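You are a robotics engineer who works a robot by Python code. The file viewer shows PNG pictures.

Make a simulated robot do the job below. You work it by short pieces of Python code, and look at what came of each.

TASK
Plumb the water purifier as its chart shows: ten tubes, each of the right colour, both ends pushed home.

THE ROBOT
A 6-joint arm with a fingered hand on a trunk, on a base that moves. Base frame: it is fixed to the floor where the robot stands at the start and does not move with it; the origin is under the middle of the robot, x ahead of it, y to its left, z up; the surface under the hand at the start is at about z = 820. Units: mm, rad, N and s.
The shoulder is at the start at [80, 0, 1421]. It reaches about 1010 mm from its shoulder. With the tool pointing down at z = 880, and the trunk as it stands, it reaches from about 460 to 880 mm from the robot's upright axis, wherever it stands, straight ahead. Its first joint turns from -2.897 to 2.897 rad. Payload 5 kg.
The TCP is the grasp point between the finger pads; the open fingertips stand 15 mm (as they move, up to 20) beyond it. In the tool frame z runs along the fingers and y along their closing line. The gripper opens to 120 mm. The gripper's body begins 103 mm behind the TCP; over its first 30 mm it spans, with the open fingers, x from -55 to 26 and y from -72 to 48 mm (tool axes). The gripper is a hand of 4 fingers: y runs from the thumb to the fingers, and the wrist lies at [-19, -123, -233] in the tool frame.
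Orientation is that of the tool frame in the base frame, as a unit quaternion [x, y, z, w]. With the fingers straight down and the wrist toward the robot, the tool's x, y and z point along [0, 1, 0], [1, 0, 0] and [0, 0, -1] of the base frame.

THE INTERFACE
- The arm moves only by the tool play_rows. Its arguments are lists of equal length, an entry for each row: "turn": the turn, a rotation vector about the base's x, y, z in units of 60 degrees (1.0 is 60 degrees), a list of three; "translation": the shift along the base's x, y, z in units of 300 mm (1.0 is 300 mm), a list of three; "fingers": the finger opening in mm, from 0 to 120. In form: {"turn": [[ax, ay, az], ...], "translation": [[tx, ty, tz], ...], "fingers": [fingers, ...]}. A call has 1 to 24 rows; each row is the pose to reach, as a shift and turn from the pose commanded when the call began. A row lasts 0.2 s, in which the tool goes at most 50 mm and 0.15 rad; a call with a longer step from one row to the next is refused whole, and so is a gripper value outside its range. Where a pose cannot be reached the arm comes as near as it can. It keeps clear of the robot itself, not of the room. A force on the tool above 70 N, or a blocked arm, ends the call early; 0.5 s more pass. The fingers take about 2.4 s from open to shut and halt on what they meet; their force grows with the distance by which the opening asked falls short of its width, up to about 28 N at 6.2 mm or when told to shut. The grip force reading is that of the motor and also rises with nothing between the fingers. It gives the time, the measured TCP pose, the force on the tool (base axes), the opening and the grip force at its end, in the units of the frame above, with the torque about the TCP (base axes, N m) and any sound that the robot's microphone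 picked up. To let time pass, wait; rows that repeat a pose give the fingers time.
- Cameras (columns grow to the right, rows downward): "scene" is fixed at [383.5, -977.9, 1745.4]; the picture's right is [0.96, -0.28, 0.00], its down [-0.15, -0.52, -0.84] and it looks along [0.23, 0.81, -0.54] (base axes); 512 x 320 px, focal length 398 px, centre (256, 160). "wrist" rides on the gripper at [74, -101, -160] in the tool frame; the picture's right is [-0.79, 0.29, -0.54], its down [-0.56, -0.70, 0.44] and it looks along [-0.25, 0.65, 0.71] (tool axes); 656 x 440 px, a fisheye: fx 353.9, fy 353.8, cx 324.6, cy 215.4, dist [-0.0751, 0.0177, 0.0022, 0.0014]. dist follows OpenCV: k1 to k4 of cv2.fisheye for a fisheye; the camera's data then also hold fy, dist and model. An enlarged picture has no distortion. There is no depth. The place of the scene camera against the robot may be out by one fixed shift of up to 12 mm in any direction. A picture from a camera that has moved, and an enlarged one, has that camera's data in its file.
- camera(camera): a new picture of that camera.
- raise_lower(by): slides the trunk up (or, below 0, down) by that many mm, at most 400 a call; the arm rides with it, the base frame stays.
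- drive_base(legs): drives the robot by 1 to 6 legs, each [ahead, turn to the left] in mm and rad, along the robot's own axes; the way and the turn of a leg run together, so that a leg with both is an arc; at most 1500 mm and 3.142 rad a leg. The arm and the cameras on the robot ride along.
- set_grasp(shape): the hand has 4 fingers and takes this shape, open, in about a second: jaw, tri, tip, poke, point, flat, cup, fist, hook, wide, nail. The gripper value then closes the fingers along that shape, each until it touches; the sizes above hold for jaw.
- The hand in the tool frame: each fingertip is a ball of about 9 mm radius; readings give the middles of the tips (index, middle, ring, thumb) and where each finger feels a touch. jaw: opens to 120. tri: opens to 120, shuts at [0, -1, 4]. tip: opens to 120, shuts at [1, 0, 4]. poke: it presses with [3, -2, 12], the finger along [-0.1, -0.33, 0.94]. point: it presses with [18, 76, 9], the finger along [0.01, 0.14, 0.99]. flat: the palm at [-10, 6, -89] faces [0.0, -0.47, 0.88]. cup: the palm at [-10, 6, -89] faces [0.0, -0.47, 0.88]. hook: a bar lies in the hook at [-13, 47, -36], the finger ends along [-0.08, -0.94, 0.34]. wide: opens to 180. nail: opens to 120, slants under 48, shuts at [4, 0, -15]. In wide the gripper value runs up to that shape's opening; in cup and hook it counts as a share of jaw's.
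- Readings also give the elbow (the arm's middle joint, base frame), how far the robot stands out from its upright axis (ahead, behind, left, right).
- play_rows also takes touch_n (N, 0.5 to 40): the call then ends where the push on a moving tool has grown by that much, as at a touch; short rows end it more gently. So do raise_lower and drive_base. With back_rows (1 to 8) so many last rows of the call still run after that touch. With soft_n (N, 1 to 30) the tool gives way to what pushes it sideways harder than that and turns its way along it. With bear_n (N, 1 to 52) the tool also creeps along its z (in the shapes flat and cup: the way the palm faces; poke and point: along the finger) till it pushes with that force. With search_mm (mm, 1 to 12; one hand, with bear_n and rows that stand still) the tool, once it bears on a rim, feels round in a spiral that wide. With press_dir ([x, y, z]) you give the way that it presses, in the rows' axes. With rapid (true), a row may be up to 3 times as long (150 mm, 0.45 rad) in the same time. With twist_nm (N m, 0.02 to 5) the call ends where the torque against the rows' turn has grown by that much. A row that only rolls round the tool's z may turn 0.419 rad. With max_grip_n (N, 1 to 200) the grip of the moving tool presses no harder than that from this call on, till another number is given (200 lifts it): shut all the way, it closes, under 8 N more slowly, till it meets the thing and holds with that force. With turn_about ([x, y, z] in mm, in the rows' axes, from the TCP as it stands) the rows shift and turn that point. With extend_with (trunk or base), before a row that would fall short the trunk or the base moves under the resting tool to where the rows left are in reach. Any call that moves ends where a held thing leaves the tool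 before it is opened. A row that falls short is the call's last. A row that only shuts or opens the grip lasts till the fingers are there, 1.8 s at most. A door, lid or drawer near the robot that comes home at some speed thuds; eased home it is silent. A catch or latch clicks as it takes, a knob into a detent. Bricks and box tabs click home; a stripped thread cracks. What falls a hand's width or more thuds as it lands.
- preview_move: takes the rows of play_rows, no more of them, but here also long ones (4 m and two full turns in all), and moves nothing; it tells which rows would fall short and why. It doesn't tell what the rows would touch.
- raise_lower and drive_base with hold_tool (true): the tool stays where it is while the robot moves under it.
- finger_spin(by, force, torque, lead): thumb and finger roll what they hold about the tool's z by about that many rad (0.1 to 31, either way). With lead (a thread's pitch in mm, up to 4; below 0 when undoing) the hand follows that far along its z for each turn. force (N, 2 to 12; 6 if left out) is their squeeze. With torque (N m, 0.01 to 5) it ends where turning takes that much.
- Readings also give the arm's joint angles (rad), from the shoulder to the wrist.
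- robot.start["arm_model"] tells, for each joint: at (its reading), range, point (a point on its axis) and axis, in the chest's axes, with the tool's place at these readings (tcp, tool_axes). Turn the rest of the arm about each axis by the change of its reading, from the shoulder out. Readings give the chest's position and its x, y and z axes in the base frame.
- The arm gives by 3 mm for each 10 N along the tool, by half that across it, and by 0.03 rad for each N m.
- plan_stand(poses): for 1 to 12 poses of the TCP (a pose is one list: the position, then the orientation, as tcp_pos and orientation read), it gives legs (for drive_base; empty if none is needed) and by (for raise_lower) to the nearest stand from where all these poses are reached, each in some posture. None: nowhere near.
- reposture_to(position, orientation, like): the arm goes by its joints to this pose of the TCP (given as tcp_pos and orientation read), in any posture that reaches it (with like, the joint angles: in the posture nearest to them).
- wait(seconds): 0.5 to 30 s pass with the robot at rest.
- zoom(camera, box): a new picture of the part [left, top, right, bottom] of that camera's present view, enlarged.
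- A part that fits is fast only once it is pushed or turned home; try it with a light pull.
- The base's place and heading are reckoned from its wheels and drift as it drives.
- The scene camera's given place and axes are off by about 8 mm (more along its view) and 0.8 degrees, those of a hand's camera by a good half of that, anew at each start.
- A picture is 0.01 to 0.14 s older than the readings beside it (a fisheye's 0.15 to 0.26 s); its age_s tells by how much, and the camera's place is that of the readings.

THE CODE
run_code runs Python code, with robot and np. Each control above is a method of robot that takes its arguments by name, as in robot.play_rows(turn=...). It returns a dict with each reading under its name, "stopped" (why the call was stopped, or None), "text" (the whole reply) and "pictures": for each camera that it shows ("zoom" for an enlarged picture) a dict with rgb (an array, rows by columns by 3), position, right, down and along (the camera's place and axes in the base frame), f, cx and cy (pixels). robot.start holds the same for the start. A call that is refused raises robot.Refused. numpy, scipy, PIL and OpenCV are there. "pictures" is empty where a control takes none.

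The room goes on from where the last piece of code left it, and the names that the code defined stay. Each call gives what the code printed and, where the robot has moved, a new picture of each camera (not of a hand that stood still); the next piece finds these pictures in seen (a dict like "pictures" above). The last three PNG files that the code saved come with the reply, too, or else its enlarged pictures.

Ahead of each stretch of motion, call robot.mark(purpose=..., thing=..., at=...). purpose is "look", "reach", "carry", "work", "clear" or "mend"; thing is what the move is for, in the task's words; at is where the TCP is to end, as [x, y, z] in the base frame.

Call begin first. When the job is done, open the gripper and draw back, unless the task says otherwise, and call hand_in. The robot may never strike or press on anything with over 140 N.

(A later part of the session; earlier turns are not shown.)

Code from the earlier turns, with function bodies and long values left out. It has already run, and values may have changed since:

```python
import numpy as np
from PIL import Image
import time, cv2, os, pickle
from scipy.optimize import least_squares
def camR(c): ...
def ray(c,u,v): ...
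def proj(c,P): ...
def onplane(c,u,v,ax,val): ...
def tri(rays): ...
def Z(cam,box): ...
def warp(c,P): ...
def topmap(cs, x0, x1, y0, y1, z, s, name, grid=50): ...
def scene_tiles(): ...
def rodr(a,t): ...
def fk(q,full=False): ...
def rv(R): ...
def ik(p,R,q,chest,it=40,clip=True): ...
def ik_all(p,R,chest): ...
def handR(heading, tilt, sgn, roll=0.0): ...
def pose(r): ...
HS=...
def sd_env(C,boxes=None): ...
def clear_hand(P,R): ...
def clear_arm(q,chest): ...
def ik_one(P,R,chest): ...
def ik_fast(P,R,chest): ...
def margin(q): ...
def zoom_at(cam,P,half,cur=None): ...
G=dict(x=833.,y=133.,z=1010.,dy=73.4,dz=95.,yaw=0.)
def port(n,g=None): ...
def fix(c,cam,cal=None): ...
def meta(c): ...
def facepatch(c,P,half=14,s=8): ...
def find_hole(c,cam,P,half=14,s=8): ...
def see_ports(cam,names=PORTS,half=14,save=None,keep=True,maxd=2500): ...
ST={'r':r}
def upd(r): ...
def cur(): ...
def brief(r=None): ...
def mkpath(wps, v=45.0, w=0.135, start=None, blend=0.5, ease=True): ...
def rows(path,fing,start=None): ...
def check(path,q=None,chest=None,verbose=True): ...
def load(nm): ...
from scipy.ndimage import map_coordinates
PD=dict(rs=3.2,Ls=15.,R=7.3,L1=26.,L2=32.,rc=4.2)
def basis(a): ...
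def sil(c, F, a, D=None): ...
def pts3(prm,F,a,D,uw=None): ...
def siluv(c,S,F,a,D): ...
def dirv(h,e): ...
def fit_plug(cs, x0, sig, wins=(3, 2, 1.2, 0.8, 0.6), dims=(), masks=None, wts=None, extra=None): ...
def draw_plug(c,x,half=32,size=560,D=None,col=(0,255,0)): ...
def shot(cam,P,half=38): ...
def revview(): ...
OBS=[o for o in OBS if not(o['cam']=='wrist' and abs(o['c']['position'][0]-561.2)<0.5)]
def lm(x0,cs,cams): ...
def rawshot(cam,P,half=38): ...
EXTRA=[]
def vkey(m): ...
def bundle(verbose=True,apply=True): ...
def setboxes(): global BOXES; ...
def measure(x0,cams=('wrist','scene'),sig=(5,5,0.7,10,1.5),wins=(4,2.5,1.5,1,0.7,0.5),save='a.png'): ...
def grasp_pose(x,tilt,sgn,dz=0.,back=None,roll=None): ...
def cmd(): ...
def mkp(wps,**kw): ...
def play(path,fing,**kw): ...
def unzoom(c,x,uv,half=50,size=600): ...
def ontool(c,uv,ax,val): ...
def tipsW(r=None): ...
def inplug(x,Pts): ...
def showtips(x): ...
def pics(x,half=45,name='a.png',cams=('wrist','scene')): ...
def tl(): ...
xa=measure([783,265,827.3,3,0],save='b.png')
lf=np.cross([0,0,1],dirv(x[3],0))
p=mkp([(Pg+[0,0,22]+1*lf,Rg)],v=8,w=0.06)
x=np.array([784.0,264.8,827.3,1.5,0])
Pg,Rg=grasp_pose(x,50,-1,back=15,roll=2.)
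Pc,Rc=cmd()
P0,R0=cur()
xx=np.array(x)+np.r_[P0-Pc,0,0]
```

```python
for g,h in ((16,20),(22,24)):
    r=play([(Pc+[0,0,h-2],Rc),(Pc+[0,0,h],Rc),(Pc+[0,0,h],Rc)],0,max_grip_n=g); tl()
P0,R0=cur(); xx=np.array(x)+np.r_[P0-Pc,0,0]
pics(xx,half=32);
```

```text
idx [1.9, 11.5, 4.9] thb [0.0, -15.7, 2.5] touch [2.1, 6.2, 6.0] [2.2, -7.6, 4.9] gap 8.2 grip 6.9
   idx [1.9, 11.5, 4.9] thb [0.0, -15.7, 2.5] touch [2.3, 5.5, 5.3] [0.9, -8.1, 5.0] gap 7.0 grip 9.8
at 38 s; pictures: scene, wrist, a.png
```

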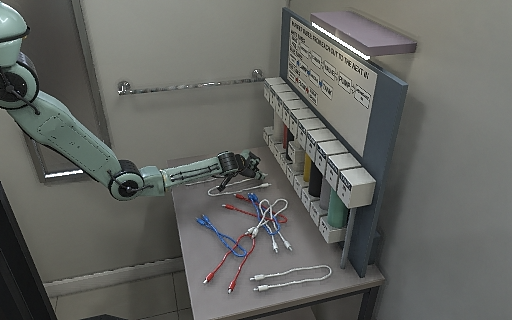

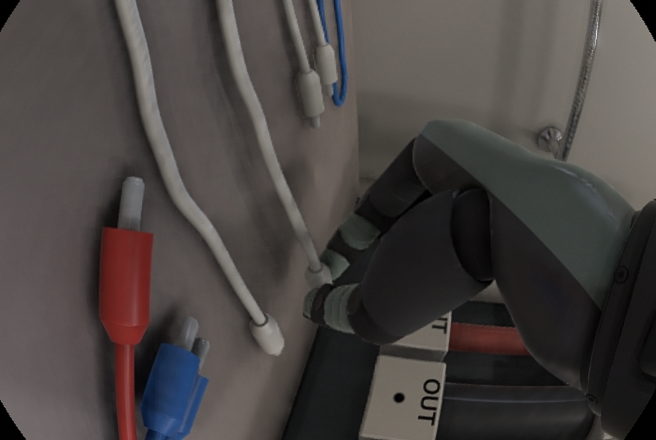

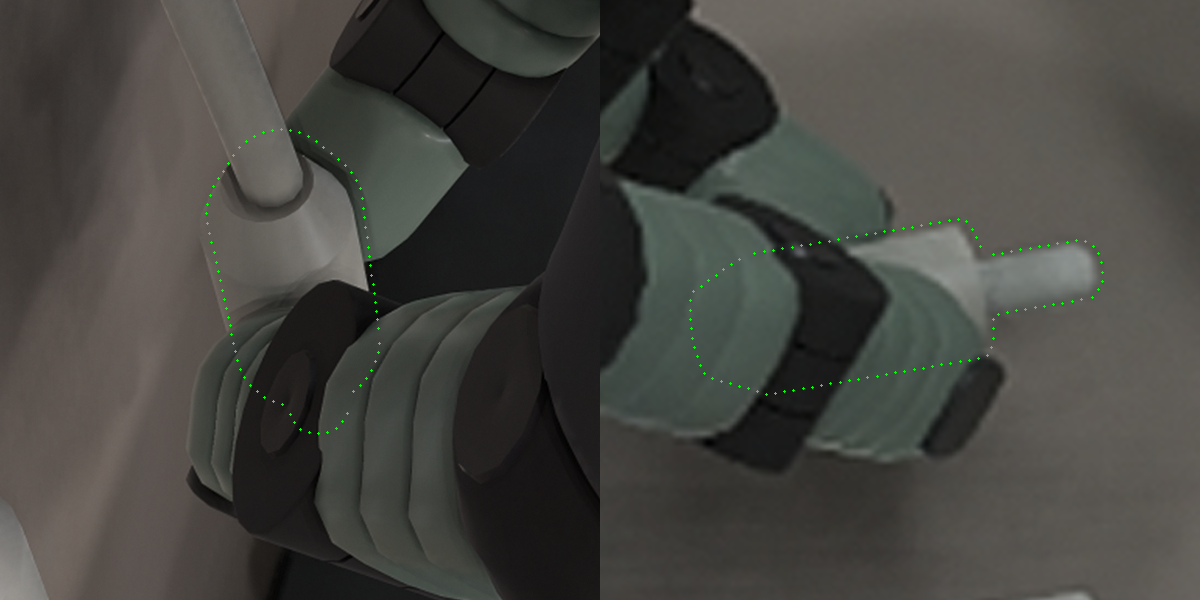

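```python
P0,R0=cur()
Ft=R0.T@(np.array(xx[:3])+[-0.8,0,-0.5]-P0); at=R0.T@dirv(xx[3],xx[4]+1.5); print(Ft,at)
def NRM(): return np.array([np.cos(G['yaw']),np.sin(G['yaw']),0])
def align(R,at,n=None):
    n=NRM() if n is None else n; a=R@at; ax=np.cross(a,n); s=np.linalg.norm(ax)
    return R if s<1e-9 else rodr(ax/s,np.arctan2(s,a@n))@R
def ins_pose(name,Ft,at,R,gap):
    # gap: stem tip to face
    Rn=align(R,at); return port(name)-NRM()*(gap+PD['Ls'])-Rn@Ft,Rn
Pi,Ri=ins_pose('b1',Ft,at,R0,12)
robot.mark(purpose='carry',thing='white tube end to SEDIMENT OUT',at=Pi.round().tolist())
p=mkp([(Pi+[-25,-40,-5],Ri),(Pi,Ri)],v=22); check(p)
r=play(p+p[-1:]*2,0,max_grip_n=30); brief(); tl(); print(cur()[0]-cmd()[0])
P0,R0=cur()
def tox(F,a): return np.r_[F,np.degrees(np.arctan2(a[1],a[0])),np.degrees(np.arcsin(a[2]))]
xx=tox(P0+R0@Ft,R0@at); cs=pics(xx,half=40)
cz=Z('scene',[190,120,290,190]); Image.fromarray(cz['rgb']).resize((1280,800),Image.BICUBIC).save('b.png')
```

```text
[-5.57 -1.71 17.37] [-0.66 -0.    0.75]
rows 9 bad [] margin 0.91 jump 0.07 |q6|min 0.66 hand 38 (8, 8) arm 147 qend [-0.42  0.63  0.95  0.57 -0.66 -1.72]
t 40.5 stop None tcp [801.8, 376.9, 916.3] F [1.4, -0.1, -0.8] T [0.02, 0.02, 0.0] gap 8.3 grip 12.4 q [-0.42  0.63  0.95  0.56 -0.66 -1.72] chest 1421.3
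    mean force: [-0.28, 0.07, -0.17]
    fingertips: [[3.4, 12.3, 4.9], [-10.9, -2.5, -70.5], [-33.0, -4.6, -77.9], [-0.3, -15.2, 3.1]]
    touch: [[3.0, 6.5, 4.9], -, -, [2.0, -8.5, 3.9]]
    joints allow a turn about the tool's z of: [0.524, -1.047]
   idx [3.4, 12.3, 4.9] thb [-0.3, -15.2, 3.1] touch [3.0, 6.5, 4.9] [2.0, -8.5, 3.9] gap 8.3 grip 12.4
[ 0.86 -1.18 -1.16]
at 41 s; pictures: scene, wrist, a.png, b.png
```

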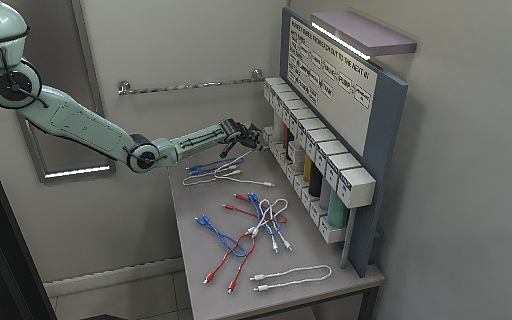

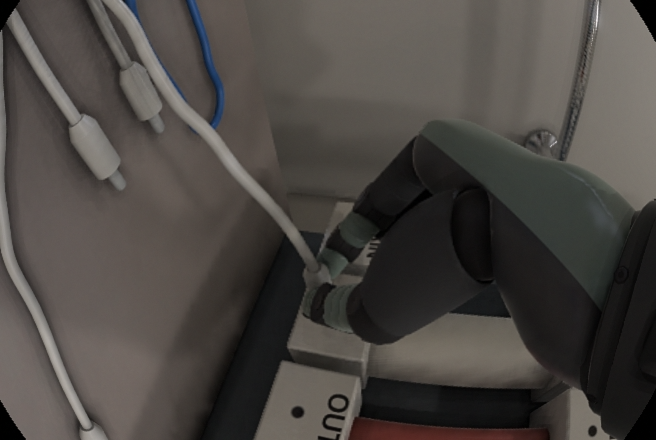

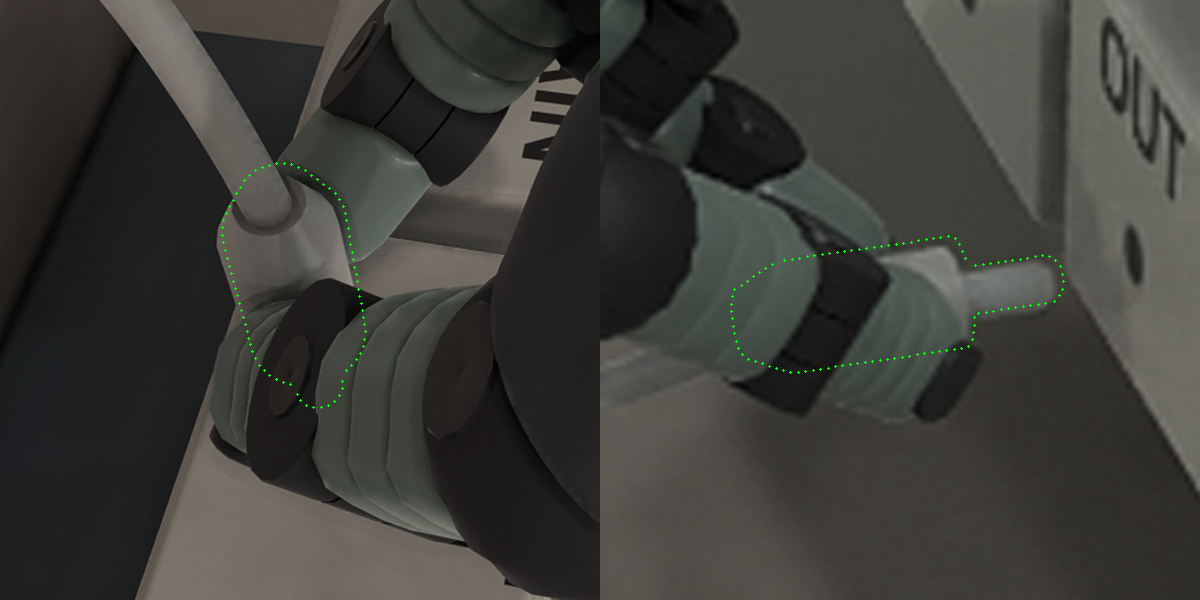

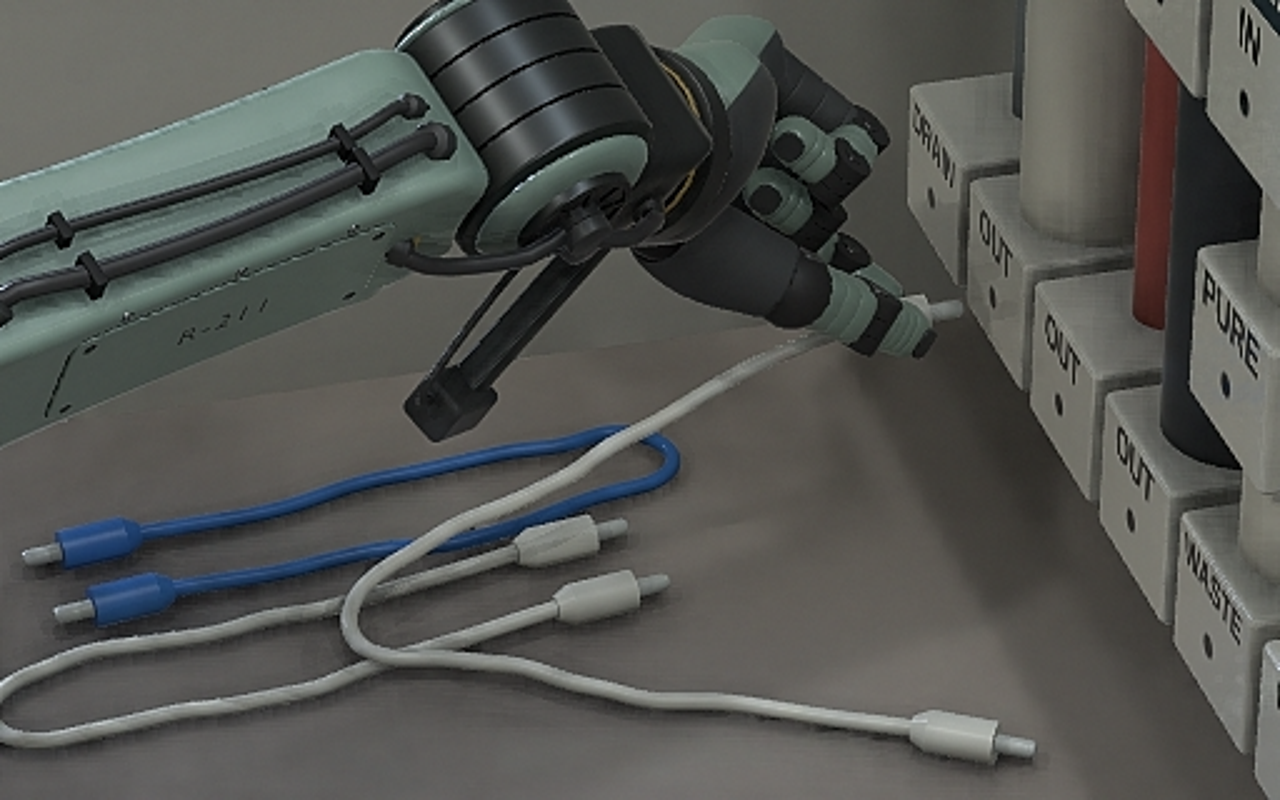

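```python
def thumb_chain(r=None):
    r=r or ST['r']; P,R=pose(r); t=np.array(r['fingertips'][3]); ty=t[1]+15.5
    ch=[(t+[0,0,2],10.0),(t+[0,-7,-20],12.5),(np.array([0,-36+0.5*ty,-52]),13),(np.array([0,-38,-80]),24),(np.array([-5,-30,-110]),30)]
    out=[]
    for (a,ra),(b,rb) in zip(ch[:-1],ch[1:]):
        for s in np.linspace(0,1,8): out.append(np.r_[R@(a*(1-s)+b*s)+P,ra*(1-s)+rb*s])
    i=np.array(r['fingertips'][0]); ch=[(i+[0,0,1],8.0),(i+[3,8,-20],11),(np.array([8,36,-45]),12),(np.array([10,35,-95]),14)]
    for (a,ra),(b,rb) in zip(ch[:-1],ch[1:]):
        for s in np.linspace(0,1,8): out.append(np.r_[R@(a*(1-s)+b*s)+P,ra*(1-s)+rb*s])
    for h in HS[6:16]: out.append(np.r_[R@h[:3]+P,h[3]])
    return np.array(out)
def occl(c,X,S):
    o=np.array(c['position']); d=X-o; L=np.linalg.norm(d,axis=1); d=d/L[:,None]
    v=S[:,:3]-o; t=d@v.T; pp=np.sqrt(np.maximum((v**2).sum(1)[None]-t**2,0))
    return ((pp<S[:,3][None]+0.6)&(t<L[:,None]-1)).any(1)
def rearcirc(c,F,a,D):
    # inner edge: visible rim of the cone's rear face
    if (F-D['L2']*a-c['position'])@a<0.25*np.linalg.norm(F-c['position']): return []
    ph=np.linspace(0,2*np.pi,30,endpoint=False); prm=[('L2','rc',p) for p in ph]; X=pts3(prm,F,a,D); uv=proj(c,X); out=[]
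    m=uv.mean(0); tb=proj(c,F-(D['L2']+8)*a)[0]-m; k=c['f']/np.linalg.norm(F-c['position'])
    for i in range(30):
        t=uv[(i+1)%30]-uv[i-1]; n=np.array([t[1],-t[0]]);n/=np.linalg.norm(n)
        if n@(uv[i]-m)<0: n=-n
        if n@tb<-0.2*np.linalg.norm(tb): out.append((prm[i],prm[i],0.,n,2))
    return out
def fit_plug(cs,x0,sig,wins=(3,2,1.2,0.8,0.6),dims=(),col='w',occ=None,wts=None,extra=None):
    x0=np.array(x0,float); x=np.r_[x0,[PD[k] for k in dims]]; wts=wts or [1]*len(cs)
    ims=[]
    for c in cs:
        L=cv2.GaussianBlur(cv2.cvtColor(c['rgb'].astype(np.float32)/255,cv2.COLOR_RGB2LAB),(0,0),1.0); L[...,0]*=2.55; ims.append(L)
    def un(x): D=dict(PD);D.update(zip(dims,x[5:])); return x[:3],dirv(x[3],x[4]),D
    for win in wins:
        F,a,D=un(x); data=[]; uw=basis(a)
        for j,(c,im) in enumerate(zip(cs,ims)):
            S=sil(c,F,a,D)+(rearcirc(c,F,a,D) if win<2.1 and c['f']/np.linalg.norm(F-c['position'])>4 else [])
            uv=siluv(c,S,F,a,D); N=np.array([s[3] for s in S]); k=c['f']/((F-c['position'])@c['along']); part=np.array([s[4] for s in S])
            ts=np.arange(-win*k-2,win*k+2.1,0.5); Q=uv[:,None]+ts[None,:,None]*N[:,None]
            pr=np.stack([map_coordinates(im[...,ch],[Q[...,1],Q[...,0]],order=1,mode='nearest') for ch in range(3)],-1)
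            dd=pr[:,:-4]-pr[:,4:]; tt=ts[2:-2]   # inside minus outside
            gl=np.maximum(dd[...,0],-0.35*dd[...,0])
            gs={'w':gl,'r':2*(0.85*dd[...,1]+0.5*dd[...,2]),'b':-2.5*dd[...,2]}[col]
            g=np.where((part==0)[:,None],gs,np.where((part==1)[:,None],gl,-dd[...,0]))
            i=(g*np.exp(-0.5*(tt/(1.2*win*k))**2)).argmax(1); st=g[np.arange(len(i)),i]
            wt=np.clip((st-2.)/6,0,1)*(i>0)*(i<len(tt)-1)*wts[j]
            H,W=im.shape[:2]; vis=(uv[:,0]>2)&(uv[:,0]<W-3)&(uv[:,1]>2)&(uv[:,1]<H-3)
            if occ is not None:
                t=np.array([s[2] for s in S])[:,None]; X=pts3([s[0] for s in S],F,a,D)*(1-t)+pts3([s[1] for s in S],F,a,D)*t; vis&=~occl(c,X,occ)
            data.append((c,S,uv+tt[i][:,None]*N,N,wt*vis,k,vis))
        def res(x):
            F,a,D=un(x); o=[((siluv(c,S,F,a,D)-T)*N).sum(1)/k*wt/0.25 for c,S,T,N,wt,k,vis in data]
            o=np.concatenate(o); sc=max(win/1.5,0.7); o=np.sign(o)*sc*np.sqrt(np.log1p((o/sc)**2))
            return np.r_[o,(x[:5]-x0)/sig,extra(F,a) if extra else []]
        s=least_squares(res,x); x=s.x
    F,a,D=un(x); q=[]; FITPTS.clear()
    for c,S,T,N,wt,k,vis in data:
        e=np.abs(((siluv(c,S,F,a,D)-T)*N).sum(1)/k); q.append((round(float(((e<0.3)&(wt>0.2))[vis].mean()),2) if vis.any() else 0,int(vis.sum()))); FITPTS[id(c)]=T[wt>0.2]
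    return x,q,np.sqrt(np.diag(np.linalg.pinv(s.jac.T@s.jac)))
FITPTS={}
def draw_plug(c,x,half=32,size=560,D=None,col=(0,255,0),marks=()):
    F,a=np.array(x[:3],float),dirv(x[3],x[4]); S=sil(c,F,a,D); uv=siluv(c,S,F,a,D or PD)
    m=proj(c,F-8*a)[0]; k=c['f']/np.linalg.norm(F-c['position']); sc=size/(2*half*k)
    M=np.array([[sc,0,size/2-sc*m[0]],[0,sc,size/2-sc*m[1]]]); im=cv2.warpAffine(c['rgb'],M,(size,size),flags=cv2.INTER_CUBIC)
    im=np.clip(im.astype(np.float32)*1.25,0,255).astype(np.uint8)
    for p in FITPTS.get(id(c),np.zeros((0,2)))@M[:,:2].T+M[:,2]: cv2.circle(im,(int(round(p[0])),int(round(p[1]))),2,(255,0,255),-1)
    for p in uv@M[:,:2].T+M[:,2]: cv2.circle(im,(int(round(p[0])),int(round(p[1]))),1,col,-1)
    for X in marks:
        p=proj(c,X)[0]@M[:,:2].T+M[:,2]; cv2.drawMarker(im,(int(round(p[0])),int(round(p[1]))),(255,255,0),0,10)
    return im
rc_=[load(f[:-5]) for f in sorted(os.listdir('pics')) if f.endswith('zoom.json')]
Xr=np.array([657,183,828.]); good=[]
for c in rc_:
    cam='scene' if c['position'][1]<-900 else 'wrist'
    if cam=='wrist' and abs(c['position'][1]-195.4)>0.15: continue
    cf=fix(c,cam); u=proj(cf,Xr)[0]; H,W=c['rgb'].shape[:2]
    if abs(u[0]-W/2)<W/4 and abs(u[1]-H/2)<H/3 and c['f']>700: good.append((cam,cf))
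print([(k,c['f']) for k,c in good])
cA=[c for k,c in good if k=='wrist'][-1]; cB=shot('scene',Xr)
dn=('R','L1','L2','Ls','rs','rc')
xr,q,sd=fit_plug([cA,cB],[652,189,828,131,0],[5,5,3,10,5],wins=(3,2,1,0.7,0.5),dims=dn,col='r'); print(xr,q,sd)
D=dict(PD);D.update(zip(dn,xr[5:]))
Image.fromarray(np.hstack([draw_plug(c,xr,D=D,half=45,size=700) for c in (cA,cB)])).save('a.png')
```

```text
[('scene', 797.1), ('scene', 797.1), ('scene', 1275.3), ('scene', 3400.8), ('scene', 3400.8), ('wrist', 709.0), ('scene', 3356.1), ('scene', 3400.8)]
[652.11 188.96 828.08 129.06  -4.7    7.32  23.66  29.67  13.85   3.16   4.35] [(1.0, 173), (0.97, 95)] [0.06 0.06 0.08 0.18 0.27 0.02 0.18 0.14 0.1  0.03 0.12]
at 41 s; pictures: a.png
```

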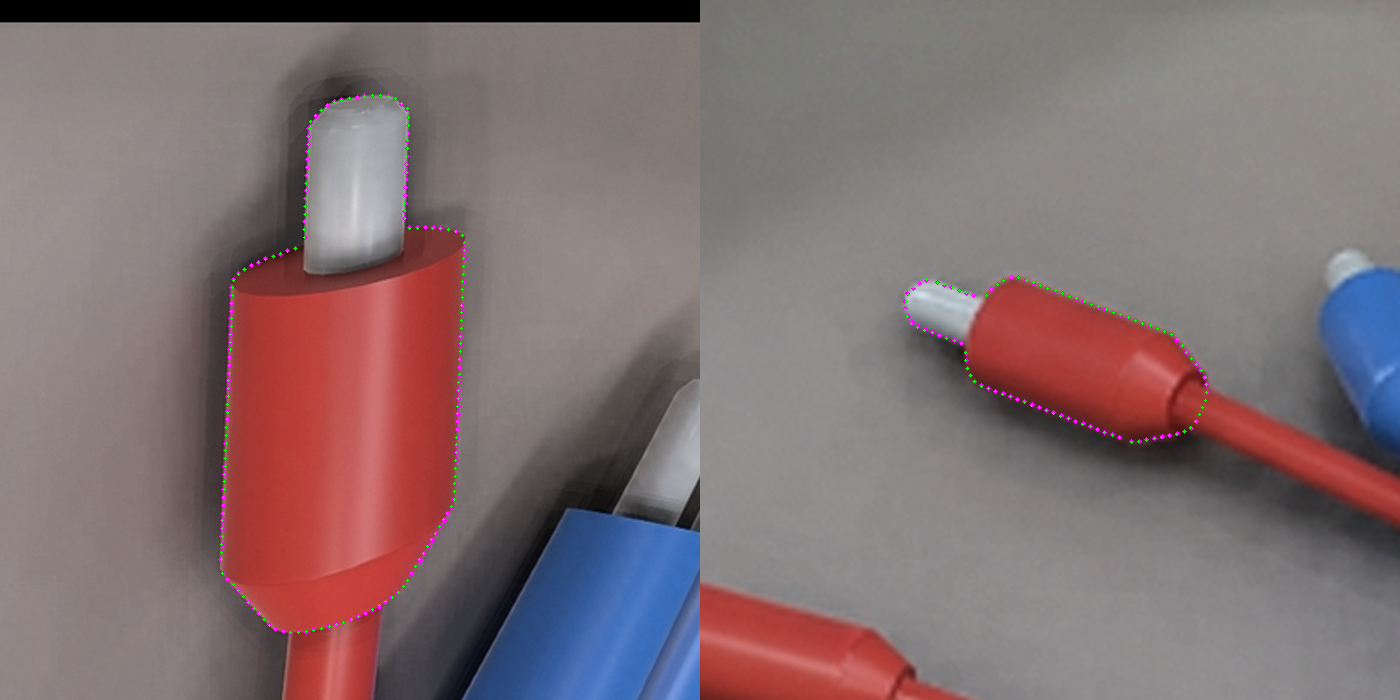

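```python
PD.update(R=7.28,L1=23.7,L2=29.7,Ls=13.8,rs=3.15,rc=4.35)
n0=len(OBS); print(see_ports('wrist',names=['b2','t2','b3'],half=10,save='b.png'))
for o in OBS[n0:]: o['sd']=0.35
bundle(); setboxes()
def show(cs,x,name='a.png',half=40,marks=()): Image.fromarray(np.hstack([draw_plug(c,x,half=half,size=640,marks=marks) for c in cs])).save(name)
def inhand(Ft,at,col='w',name=None,sig=(2.5,2.5,2.5,6,6),wins=(2.5,2,1.2,0.8,0.6,0.5),save='a.png',cams=('wrist','scene')):
    P,R=cur(); x0=tox(P+R@Ft,R@at); cs=[shot(k,P+R@(Ft-4*at),36) for k in cams]
    x,q,sd=fit_plug(cs,x0,sig,wins=wins,col=col,occ=thumb_chain()); a=dirv(x[3],x[4]); F=x[:3]
    print('held',x,q,'sd',sd,'moved',x-x0); showtips(x)
    if name: print('  tip-port',F+PD['Ls']*a-port(name))
    if save: show(cs,x,save,marks=[port(name)] if name else ())
    return R.T@(F-P),R.T@a
Ft1,at1=inhand(Ft,at,name='b1')
```

```text
{'b2': array([0.  , 1.65, 0.35, 7.62]), 't2': array([ 0.  ,  1.76, -1.16,  7.61])}
{'x': 846.8862, 'y': 148.7287, 'z': 1010.0514, 'dy': 76.9323, 'dz': 99.9019, 'yaw': 0.0055} sd [1.15 1.   1.06 0.17 0.22] zplug 828.1+-1.0
wrist [-4.31  4.37 -5.31] [ 0.36  0.27 -0.24]
scene [ 11.18  -8.42 -12.98] [-0.11 -0.18 -0.74]
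sd wrist [0.91 0.52 1.06] [0.13 0.06 0.07] cost 22.2 n 41 maxres 0.15 lm [0.28 0.27 0.15 0.37 0.11 0.15 0.23 0.08 0.12 0.22 0.21 0.22 0.21 0.12 0.13 0.14 0.11]
[[ 0.03  0.03 -0.08 -0.    0.01 -0.01]
 [ 0.62 -0.63 -0.57 -0.08 -0.13 -0.01]
 [ 0.09 -0.02  0.38  0.03 -0.02 -0.  ]
 [-0.27  0.02 -0.6  -0.04  0.02  0.02]]
held [818.96 376.56 908.97   2.5    1.18] [(0.85, 53), (1.0, 38)] sd [0.16 0.43 0.27 0.65 0.44] moved [ 0.42  1.06 -0.02  2.36  0.73]
  tips (fwd,left,up) [-15.13  13.52   2.3  -15.11 -14.13   5.28] touch [array([-15.1,   7.7,   2.4]), array([-15.79,  -7.32,   3.28])]
  tip-port [-12.88  -2.36  -0.9 ]
at 41 s; pictures: b.png, a.png
```

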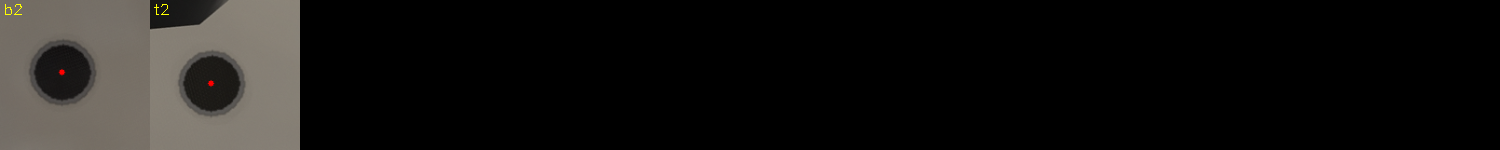

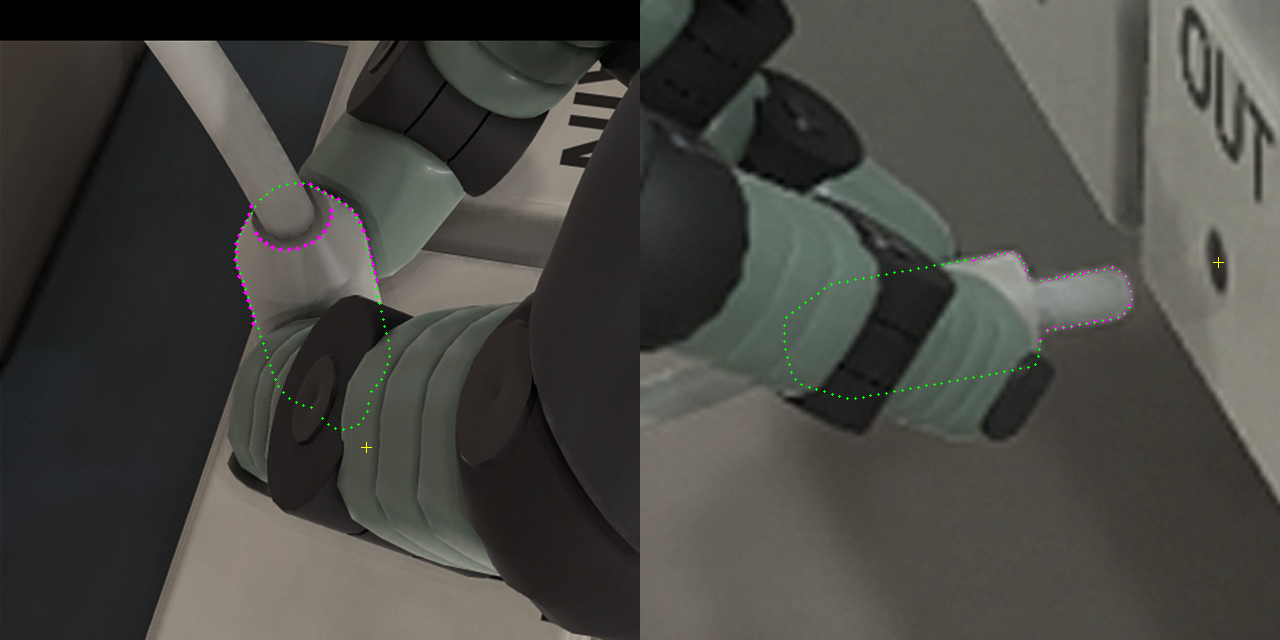

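```python
EXTRA+= [lambda g,cal,zp:(g['dy']-77)/0.05, lambda g,cal,zp:(g['dz']-100)/0.05]
bundle(); setboxes()
Ft1,at1=inhand(Ft1,at1,name='b1',save=None,wins=(1.5,1,0.6,0.5))
def tiperr(Ft,at,name):
    P,R=cur(); return P+R@(Ft+PD['Ls']*at)-port(name)
robot.mark(purpose='work',thing='white tube end into SEDIMENT OUT',at=ins_pose('b1',Ft1,at1,cur()[1],-14)[0].round().tolist())
def tocmd(P,R):
    # keep the present offset between commanded and measured pose
    Pm,Rm=cur();Pc,Rc=cmd(); return P+(Pc-Pm),(R@Rm.T)@Rc
R0=cur()[1]
p=[tocmd(*ins_pose('b1',Ft1,at1,R0,g)) for g in (9,6,4,4)]
r=play(p,0); print(tiperr(Ft1,at1,'b1'))
p=[tocmd(*ins_pose('b1',Ft1,at1,R0,g)) for g in (3,1.5,0,-1.5,-3,-4.5,-6,-8,-10,-12,-14,-16)]
r=play(p,0,touch_n=3); brief(); print(tiperr(Ft1,at1,'b1'))
Ft2,at2=inhand(Ft1,at1,name='b1')
```

```text
{'x': 847.2936, 'y': 148.8977, 'z': 1010.1819, 'dy': 77.0009, 'dz': 99.9944, 'yaw': 0.006} sd [0.64 0.92 1.02 0.04 0.04] zplug 828.1+-1.0
wrist [-4.18  4.44 -5.23] [ 0.39  0.28 -0.26]
scene [ 12.08  -8.65 -14.18] [-0.12 -0.21 -0.75]
sd wrist [0.86 0.49 1.04] [0.09 0.06 0.06] cost 22.4 n 41 maxres 0.15 lm [0.26 0.28 0.12 0.37 0.11 0.15 0.23 0.1  0.12 0.23 0.21 0.23 0.22 0.13 0.13 0.15 0.11]
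[[ 0.05  0.03 -0.1  -0.    0.02 -0.01]
 [ 0.7  -0.62 -0.71 -0.09 -0.14 -0.02]
 [ 0.07 -0.01  0.37  0.02 -0.02  0.  ]
 [-0.27 -0.01 -0.55 -0.04  0.01  0.02]]
held [819.21 377.01 908.94   2.84   1.02] [(0.85, 54), (1.0, 40)] sd [0.15 0.41 0.26 0.62 0.42] moved [ 0.26  0.45 -0.02  0.34 -0.16]
  tips (fwd,left,up) [-15.34  13.17   2.29 -15.48 -14.48   5.27] touch [array([-15.34,   7.36,   2.38]), array([-16.12,  -7.66,   3.27])]
  tip-port [-12.91  -2.2   -1.  ]
[-5.34  0.08 -1.87]
t 44.2 stop stopped in row 8: the force on the tool changed by as much as was asked; the commanded pose now lies on the row's line, as far along as the tool got tcp [819.0, 382.7, 919.0] F [0.5, 1.4, -0.5] T [0.04, -0.02, 0.04] gap 6.6 grip 23.4 q [-0.43  0.7   0.84  0.52 -0.61 -1.67] chest 1421.3
    fingertips: [[1.2, 10.9, 3.9], [-10.9, -2.5, -70.5], [-33.0, -4.6, -77.9], [1.3, -13.7, 3.5]]
    touch: [[2.7, 5.8, 5.6], -, -, [2.8, -8.2, 5.0]]
    joints allow a turn about the tool's z of: [0.524, -0.698]
    stopped in row 8: the force on the tool changed by as much as was asked; the commanded pose now lies on the row's line, as far along as the tool got
[4.19 2.22 1.23]
held [833.14 379.31 910.64  -2.83  -0.95] [(0.82, 50), (0.29, 35)] sd [0.4  0.63 0.38 0.87 0.61] moved [-3.15 -2.71 -0.74 -3.18 -1.1 ]
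  tips (fwd,left,up) [-12.38  13.71   4.99 -12.53 -10.89   4.41] touch [array([-12.04,   8.68,   2.59]), array([-12.43,  -5.33,   2.47])]
  tip-port [ 1.02 -1.26  0.22]
at 44 s; pictures: scene, wrist, a.png
```

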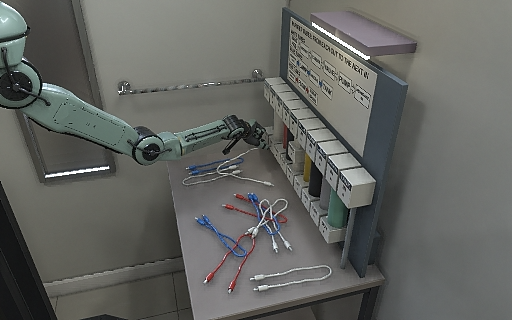

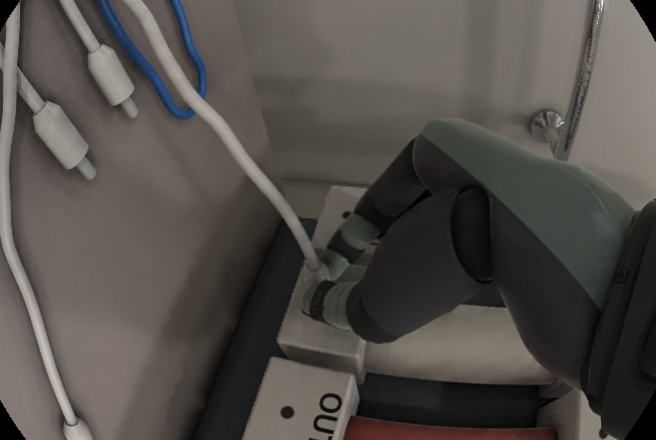

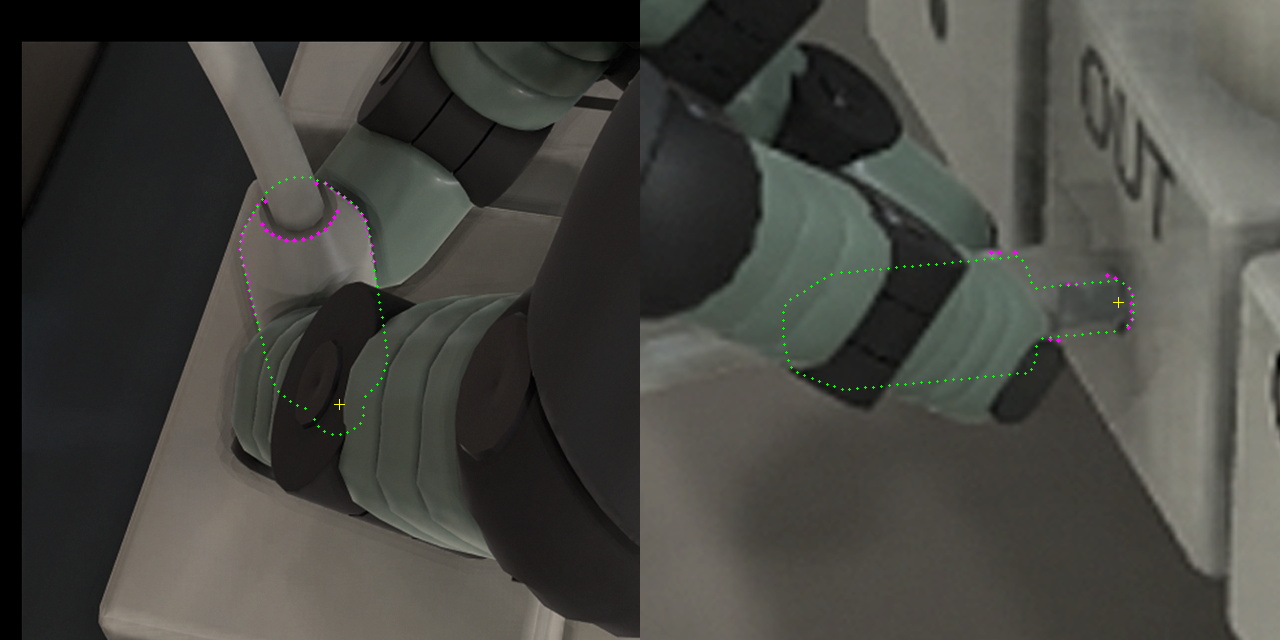

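```python
def crop(cam,X,half=30,size=700,gain=True):
    c=shot(cam,X,half); m=proj(c,X)[0]; k=c['f']/np.linalg.norm(X-c['position']); sc=size/(2*half*k)
    M=np.array([[sc,0,size/2-sc*m[0]],[0,sc,size/2-sc*m[1]]]); im=cv2.warpAffine(c['rgb'],M,(size,size),flags=cv2.INTER_CUBIC).astype(np.float32)
    if gain:
        lo,hi=np.percentile(im,[2,99.7]); im=np.clip((im-lo)/(hi-lo),0,1)*255
    return im.astype(np.uint8)
def look(name,half=28,f='a.png'): Image.fromarray(np.hstack([crop(k,port(name)-[10,0,0],half) for k in ('wrist','scene')])).save(f)
r=upd(robot.wait(seconds=0.5)); brief(); look('b1')
```

```text
t 44.7 stop None tcp [818.8, 382.5, 919.0] F [0.8, 0.9, -0.4] T [0.02, 0.01, 0.03] gap 6.4 grip 12.3 q [-0.43  0.7   0.84  0.52 -0.61 -1.67] chest 1421.3
    mean force: [-0.05, 1.23, -0.9]
    fingertips: [[3.7, 12.4, 4.4], [-11.3, -2.1, -71.8], [-33.4, -3.9, -78.9], [0.6, -15.1, 3.1]]
    touch: [[3.1, 5.8, 6.9], -, -, [3.9, -8.2, 5.3]]
at 45 s; pictures: scene, wrist, a.png
```

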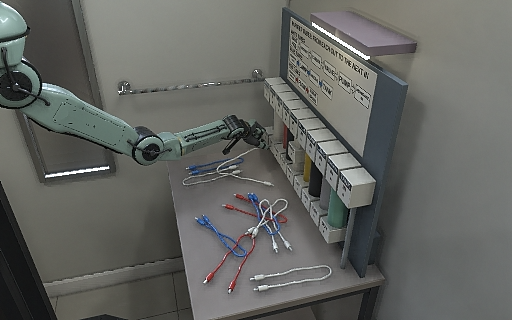

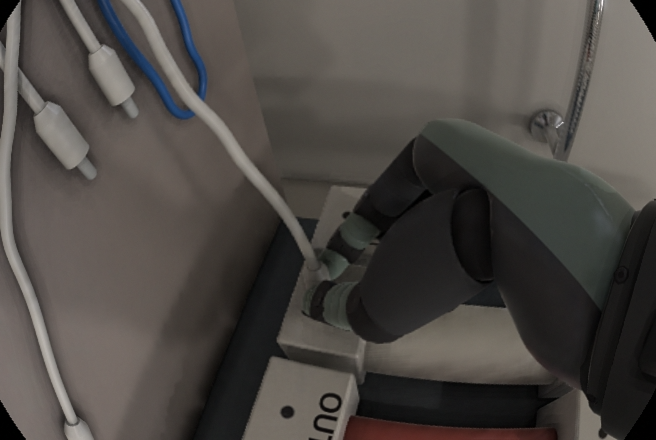

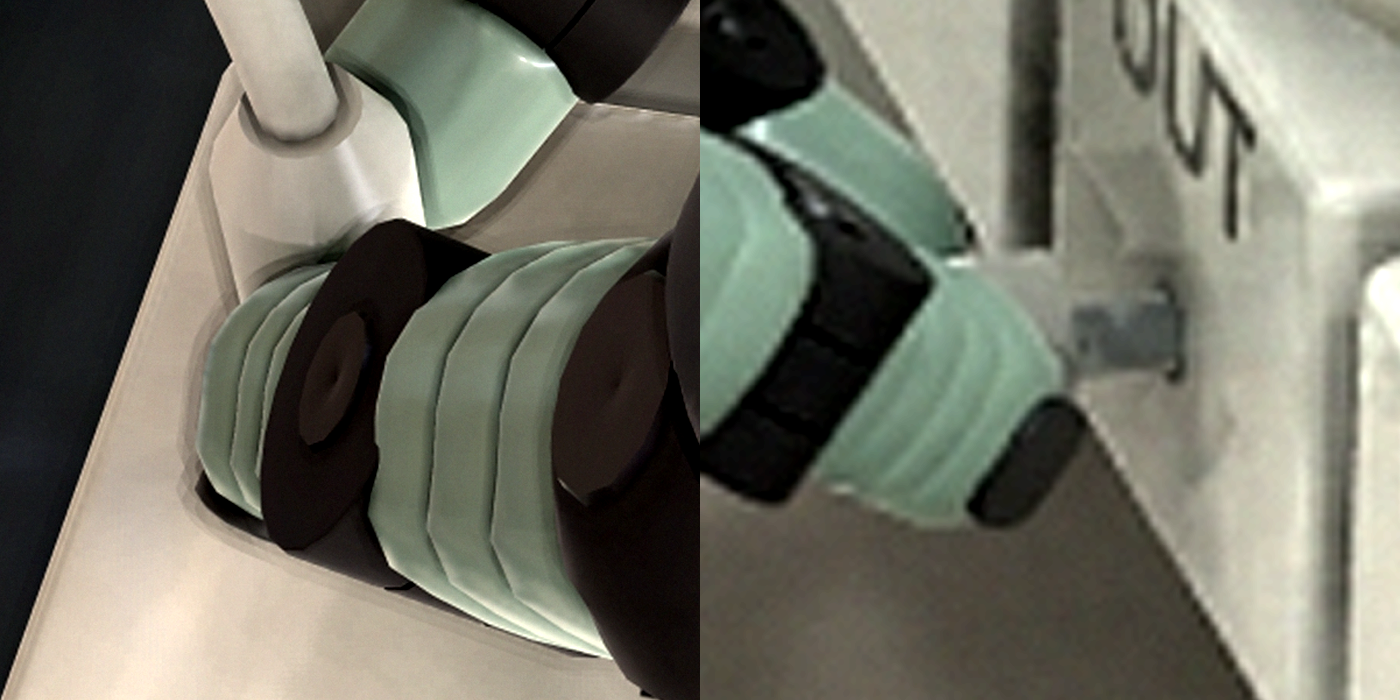

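```python
Pc,Rc=cmd(); print(Pc-cur()[0])
for k in range(1,9):
    r=play([(Pc+NRM()*2*k,Rc)]*3,0)
    print(k,tiperr(Ft1,at1,'b1'),'F',r.get('mean force'),r['wrist_force'],r['stopped'],[l for l in r['text'].split('\n') if 'sound' in l or 'click' in l]); tl()
    F=np.array(r.get('mean force') or r['wrist_force'])
    if F[0]<-13 or r['stopped']: break
look('b1')
```

```text
[ 0.21 -1.01  1.46]
1 [4.57 1.69 0.75] F [-3.29, 0.14, -0.27] [-3.8, 0.6, -0.2] None []
   idx [1.8, 10.8, 4.6] thb [-0.2, -13.9, 3.2] touch [2.3, 5.9, 5.8] [2.2, -8.3, 5.3] gap 6.6 grip 27.5
2 [ 6.17  0.28 -0.15] F [-3.4, 0.88, -0.11] [-2.8, 1.0, 0.2] None []
   idx [2.8, 11.7, 5.4] thb [-0.8, -12.7, 2.5] touch [3.5, 6.5, 6.3] [3.5, -7.7, 4.3] gap 6.2 grip 28.1
3 [7.76 0.74 1.45] F [-5.4, -0.28, -0.66] [-5.4, -0.6, -0.5] None []
   idx [2.8, 11.7, 5.4] thb [-0.8, -12.7, 2.5] touch [3.9, 6.5, 6.6] [3.4, -8.4, 4.6] gap 6.2 grip 28.2
4 [9.15 0.98 0.39] F [-7.6, 0.2, 0.28] [-7.4, 0.4, 0.0] None []
   idx [2.8, 11.7, 5.4] thb [-0.8, -12.7, 2.5] touch [4.3, 5.4, 6.6] [2.5, -8.0, 4.6] gap 6.2 grip 27.8
5 [ 9.85  0.73 -0.33] F [-9.65, -0.56, 0.19] [-9.5, -0.8, 0.8] None []
   idx [2.8, 11.7, 5.4] thb [1.2, -13.8, 3.6] touch [4.1, 6.2, 6.5] [3.0, -7.9, 4.5] gap 6.2 grip 27.7
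6 [11.55  1.23  0.37] F [-11.91, -1.25, 1.33] [-12.2, -0.9, 0.6] None []
   idx [2.8, 11.7, 5.4] thb [1.2, -13.8, 3.6] touch [4.4, 6.2, 6.1] [3.1, -8.8, 5.4] gap 6.3 grip 28.0
7 [12.06  0.84  1.25] F [-13.1, -1.96, 1.99] [-10.9, -1.4, 1.3] None []
   idx [2.8, 11.7, 5.4] thb [1.2, -13.8, 3.6] touch [3.3, 5.1, 5.9] [3.4, -8.4, 4.8] gap 6.3 grip 27.9
at 51 s; pictures: scene, wrist, a.png
```

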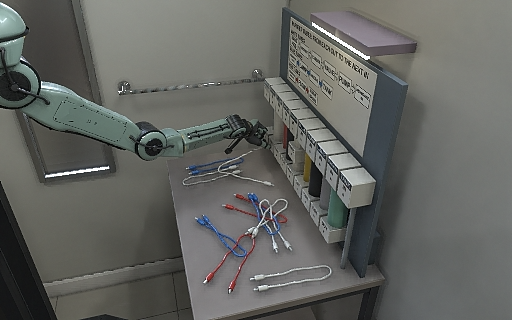

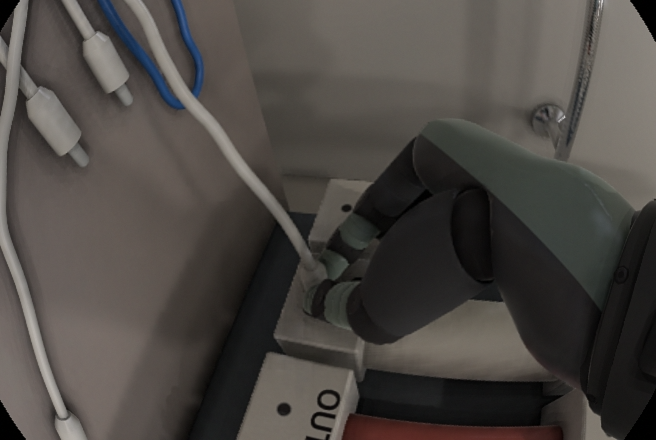

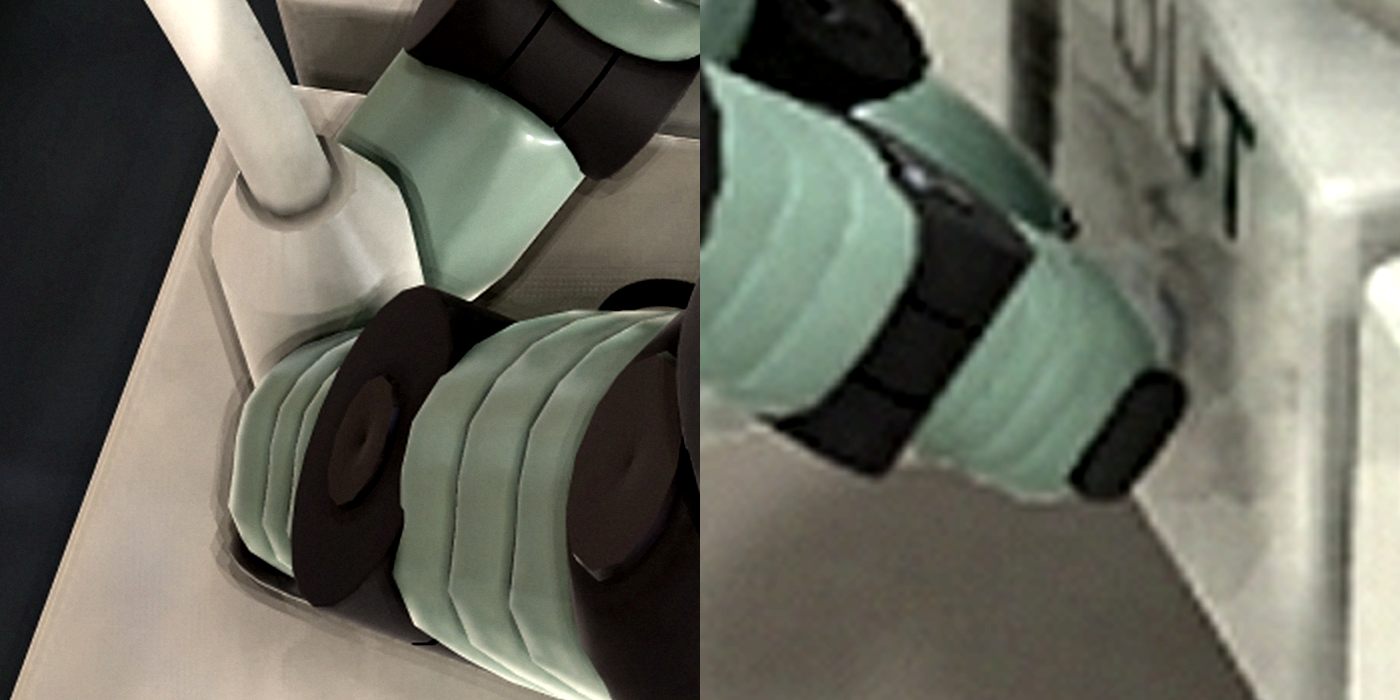

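```python
for k in range(8,14):
    r=play([(Pc+NRM()*2*k,Rc)]*3,0)
    print(k,tiperr(Ft1,at1,'b1'),'F',r.get('mean force'),r['wrist_force'],r['stopped'],[l for l in r['text'].split('\n') if 'sound' in l or 'click' in l]); tl()
    F=np.array(r.get('mean force') or r['wrist_force'])
    if F[0]<-24 or r['stopped'] or 'click' in r['text']: break
print(r['text']); look('b1')
```

```text
8 [15.53  1.14  0.71] F [-12.07, -1.29, 1.31] [-11.4, -1.5, 1.1] None []
   idx [2.8, 11.7, 5.4] thb [1.2, -13.8, 3.6] touch [4.1, 4.3, 6.1] [2.8, -9.3, 4.8] gap 6.3 grip 28.1
9 [16.07  1.35  0.95] F [-15.77, -2.88, 2.78] [-16.5, -2.8, 4.2] None []
   idx [3.1, 10.5, 5.6] thb [1.2, -13.8, 3.6] touch [3.6, 5.4, 5.1] [3.7, -8.8, 4.4] gap 6.7 grip 28.0
10 [15.93  1.27  1.01] F [-20.81, -2.74, 3.39] [-20.6, -3.3, 3.1] None []
   idx [3.1, 10.5, 5.6] thb [1.9, -14.0, 2.9] touch [3.8, 5.2, 7.7] [3.3, -8.5, 5.9] gap 6.9 grip 27.8
11 [16.13  1.37  1.01] F [-23.64, -3.28, 4.81] [-22.8, -2.7, 5.6] None []
   idx [3.1, 10.5, 5.6] thb [1.9, -14.0, 2.9] touch [3.1, 6.3, 7.0] [2.8, -9.6, 5.5] gap 7.0 grip 27.9
12 [16.33  1.57  1.11] F [-27.91, -3.54, 6.23] [-28.0, -2.1, 5.9] None []
   idx [2.8, 10.1, 4.4] thb [1.9, -14.0, 2.9] touch [2.7, 5.9, 8.2] [2.9, -9.8, 6.1] gap 7.2 grip 27.9
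time: 54.0
tcp_pos: [831.2, 382.0, 919.1]
orientation: [0.024, 0.915, 0.006, 0.403]
wrist_force: [-28.0, -2.1, 5.9]
mean force: [-27.91, -3.54, 6.23]
ft_torque: [-0.11, 0.2, -0.05]
finger_gap: 7.2
grasp_force: 27.9
shape: tip
fingertips: [[2.8, 10.1, 4.4], [-10.9, -2.6, -70.0], [-33.2, -4.9, -78.2], [1.9, -14.0, 2.9]]
touch: [[2.7, 5.9, 8.2], -, -, [2.9, -9.8, 6.1]]
joint angles: [-0.415, 0.773, 0.0, 0.7, 0.592, -0.564, -1.751]
elbow: [366.4, 123.6, 1158.5]
joints allow a turn about the tool's z of: [0.524, -0.349]
trunk travel left (down, up): [-700.0, 140.0]
robot x, y, heading: [-0.1, -2.3, -0.003]
stands out: [849.0, 296.0, 435.0, 338.0]
chest position: [-5.0, -1.6, 1421.7]
chest axes: [[1.0, 0.0003, 0.0041], [-0.0003, 1.0, 0.0006], [-0.0041, -0.0006, 1.0]]
at 54 s; pictures: scene, wrist, a.png
```

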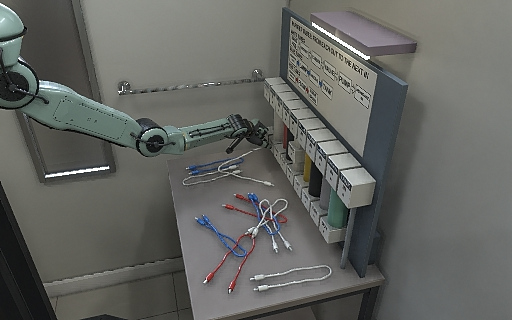

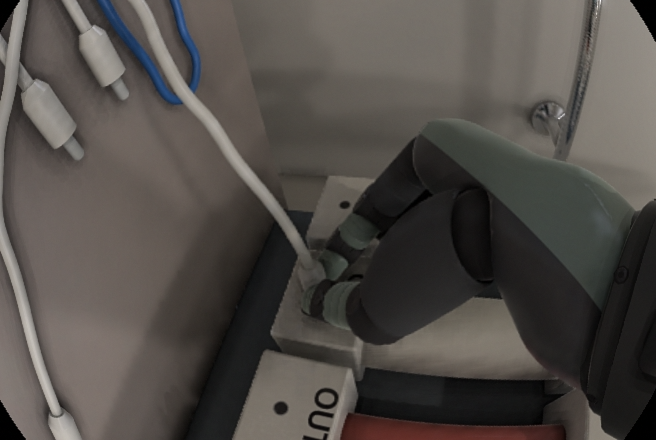

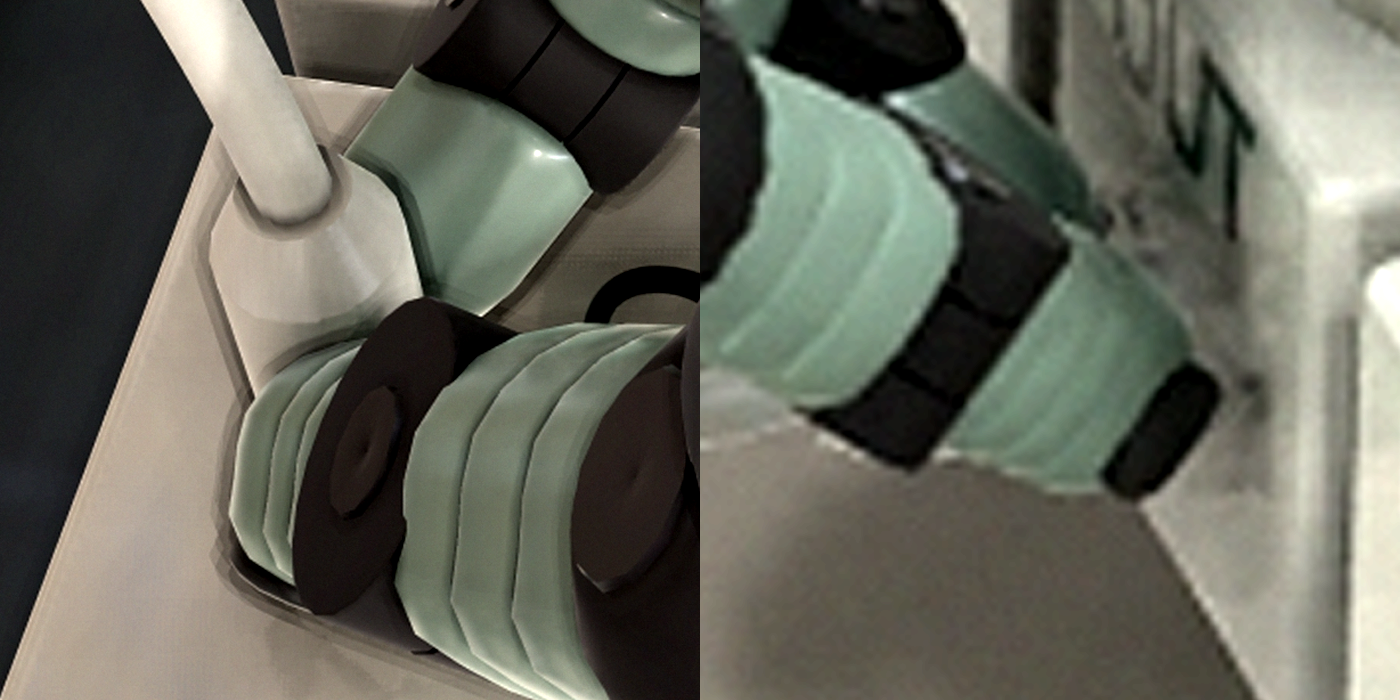

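```python
r=play([(Pc+NRM()*k,Rc) for k in (18,13,10,8,8,8)],0); print(tiperr(Ft1,at1,'b1'),r.get('mean force'),r['stopped']); tl()
```

```text
[14.73 -0.4   1.43] [2.51, 2.12, -0.67] None
   idx [2.5, 10.9, 5.2] thb [0.3, -12.7, 2.1] touch [3.9, 5.4, 5.4] [3.3, -8.0, 6.1] gap 6.7 grip 28.5
at 55 s; pictures: scene, wrist
```

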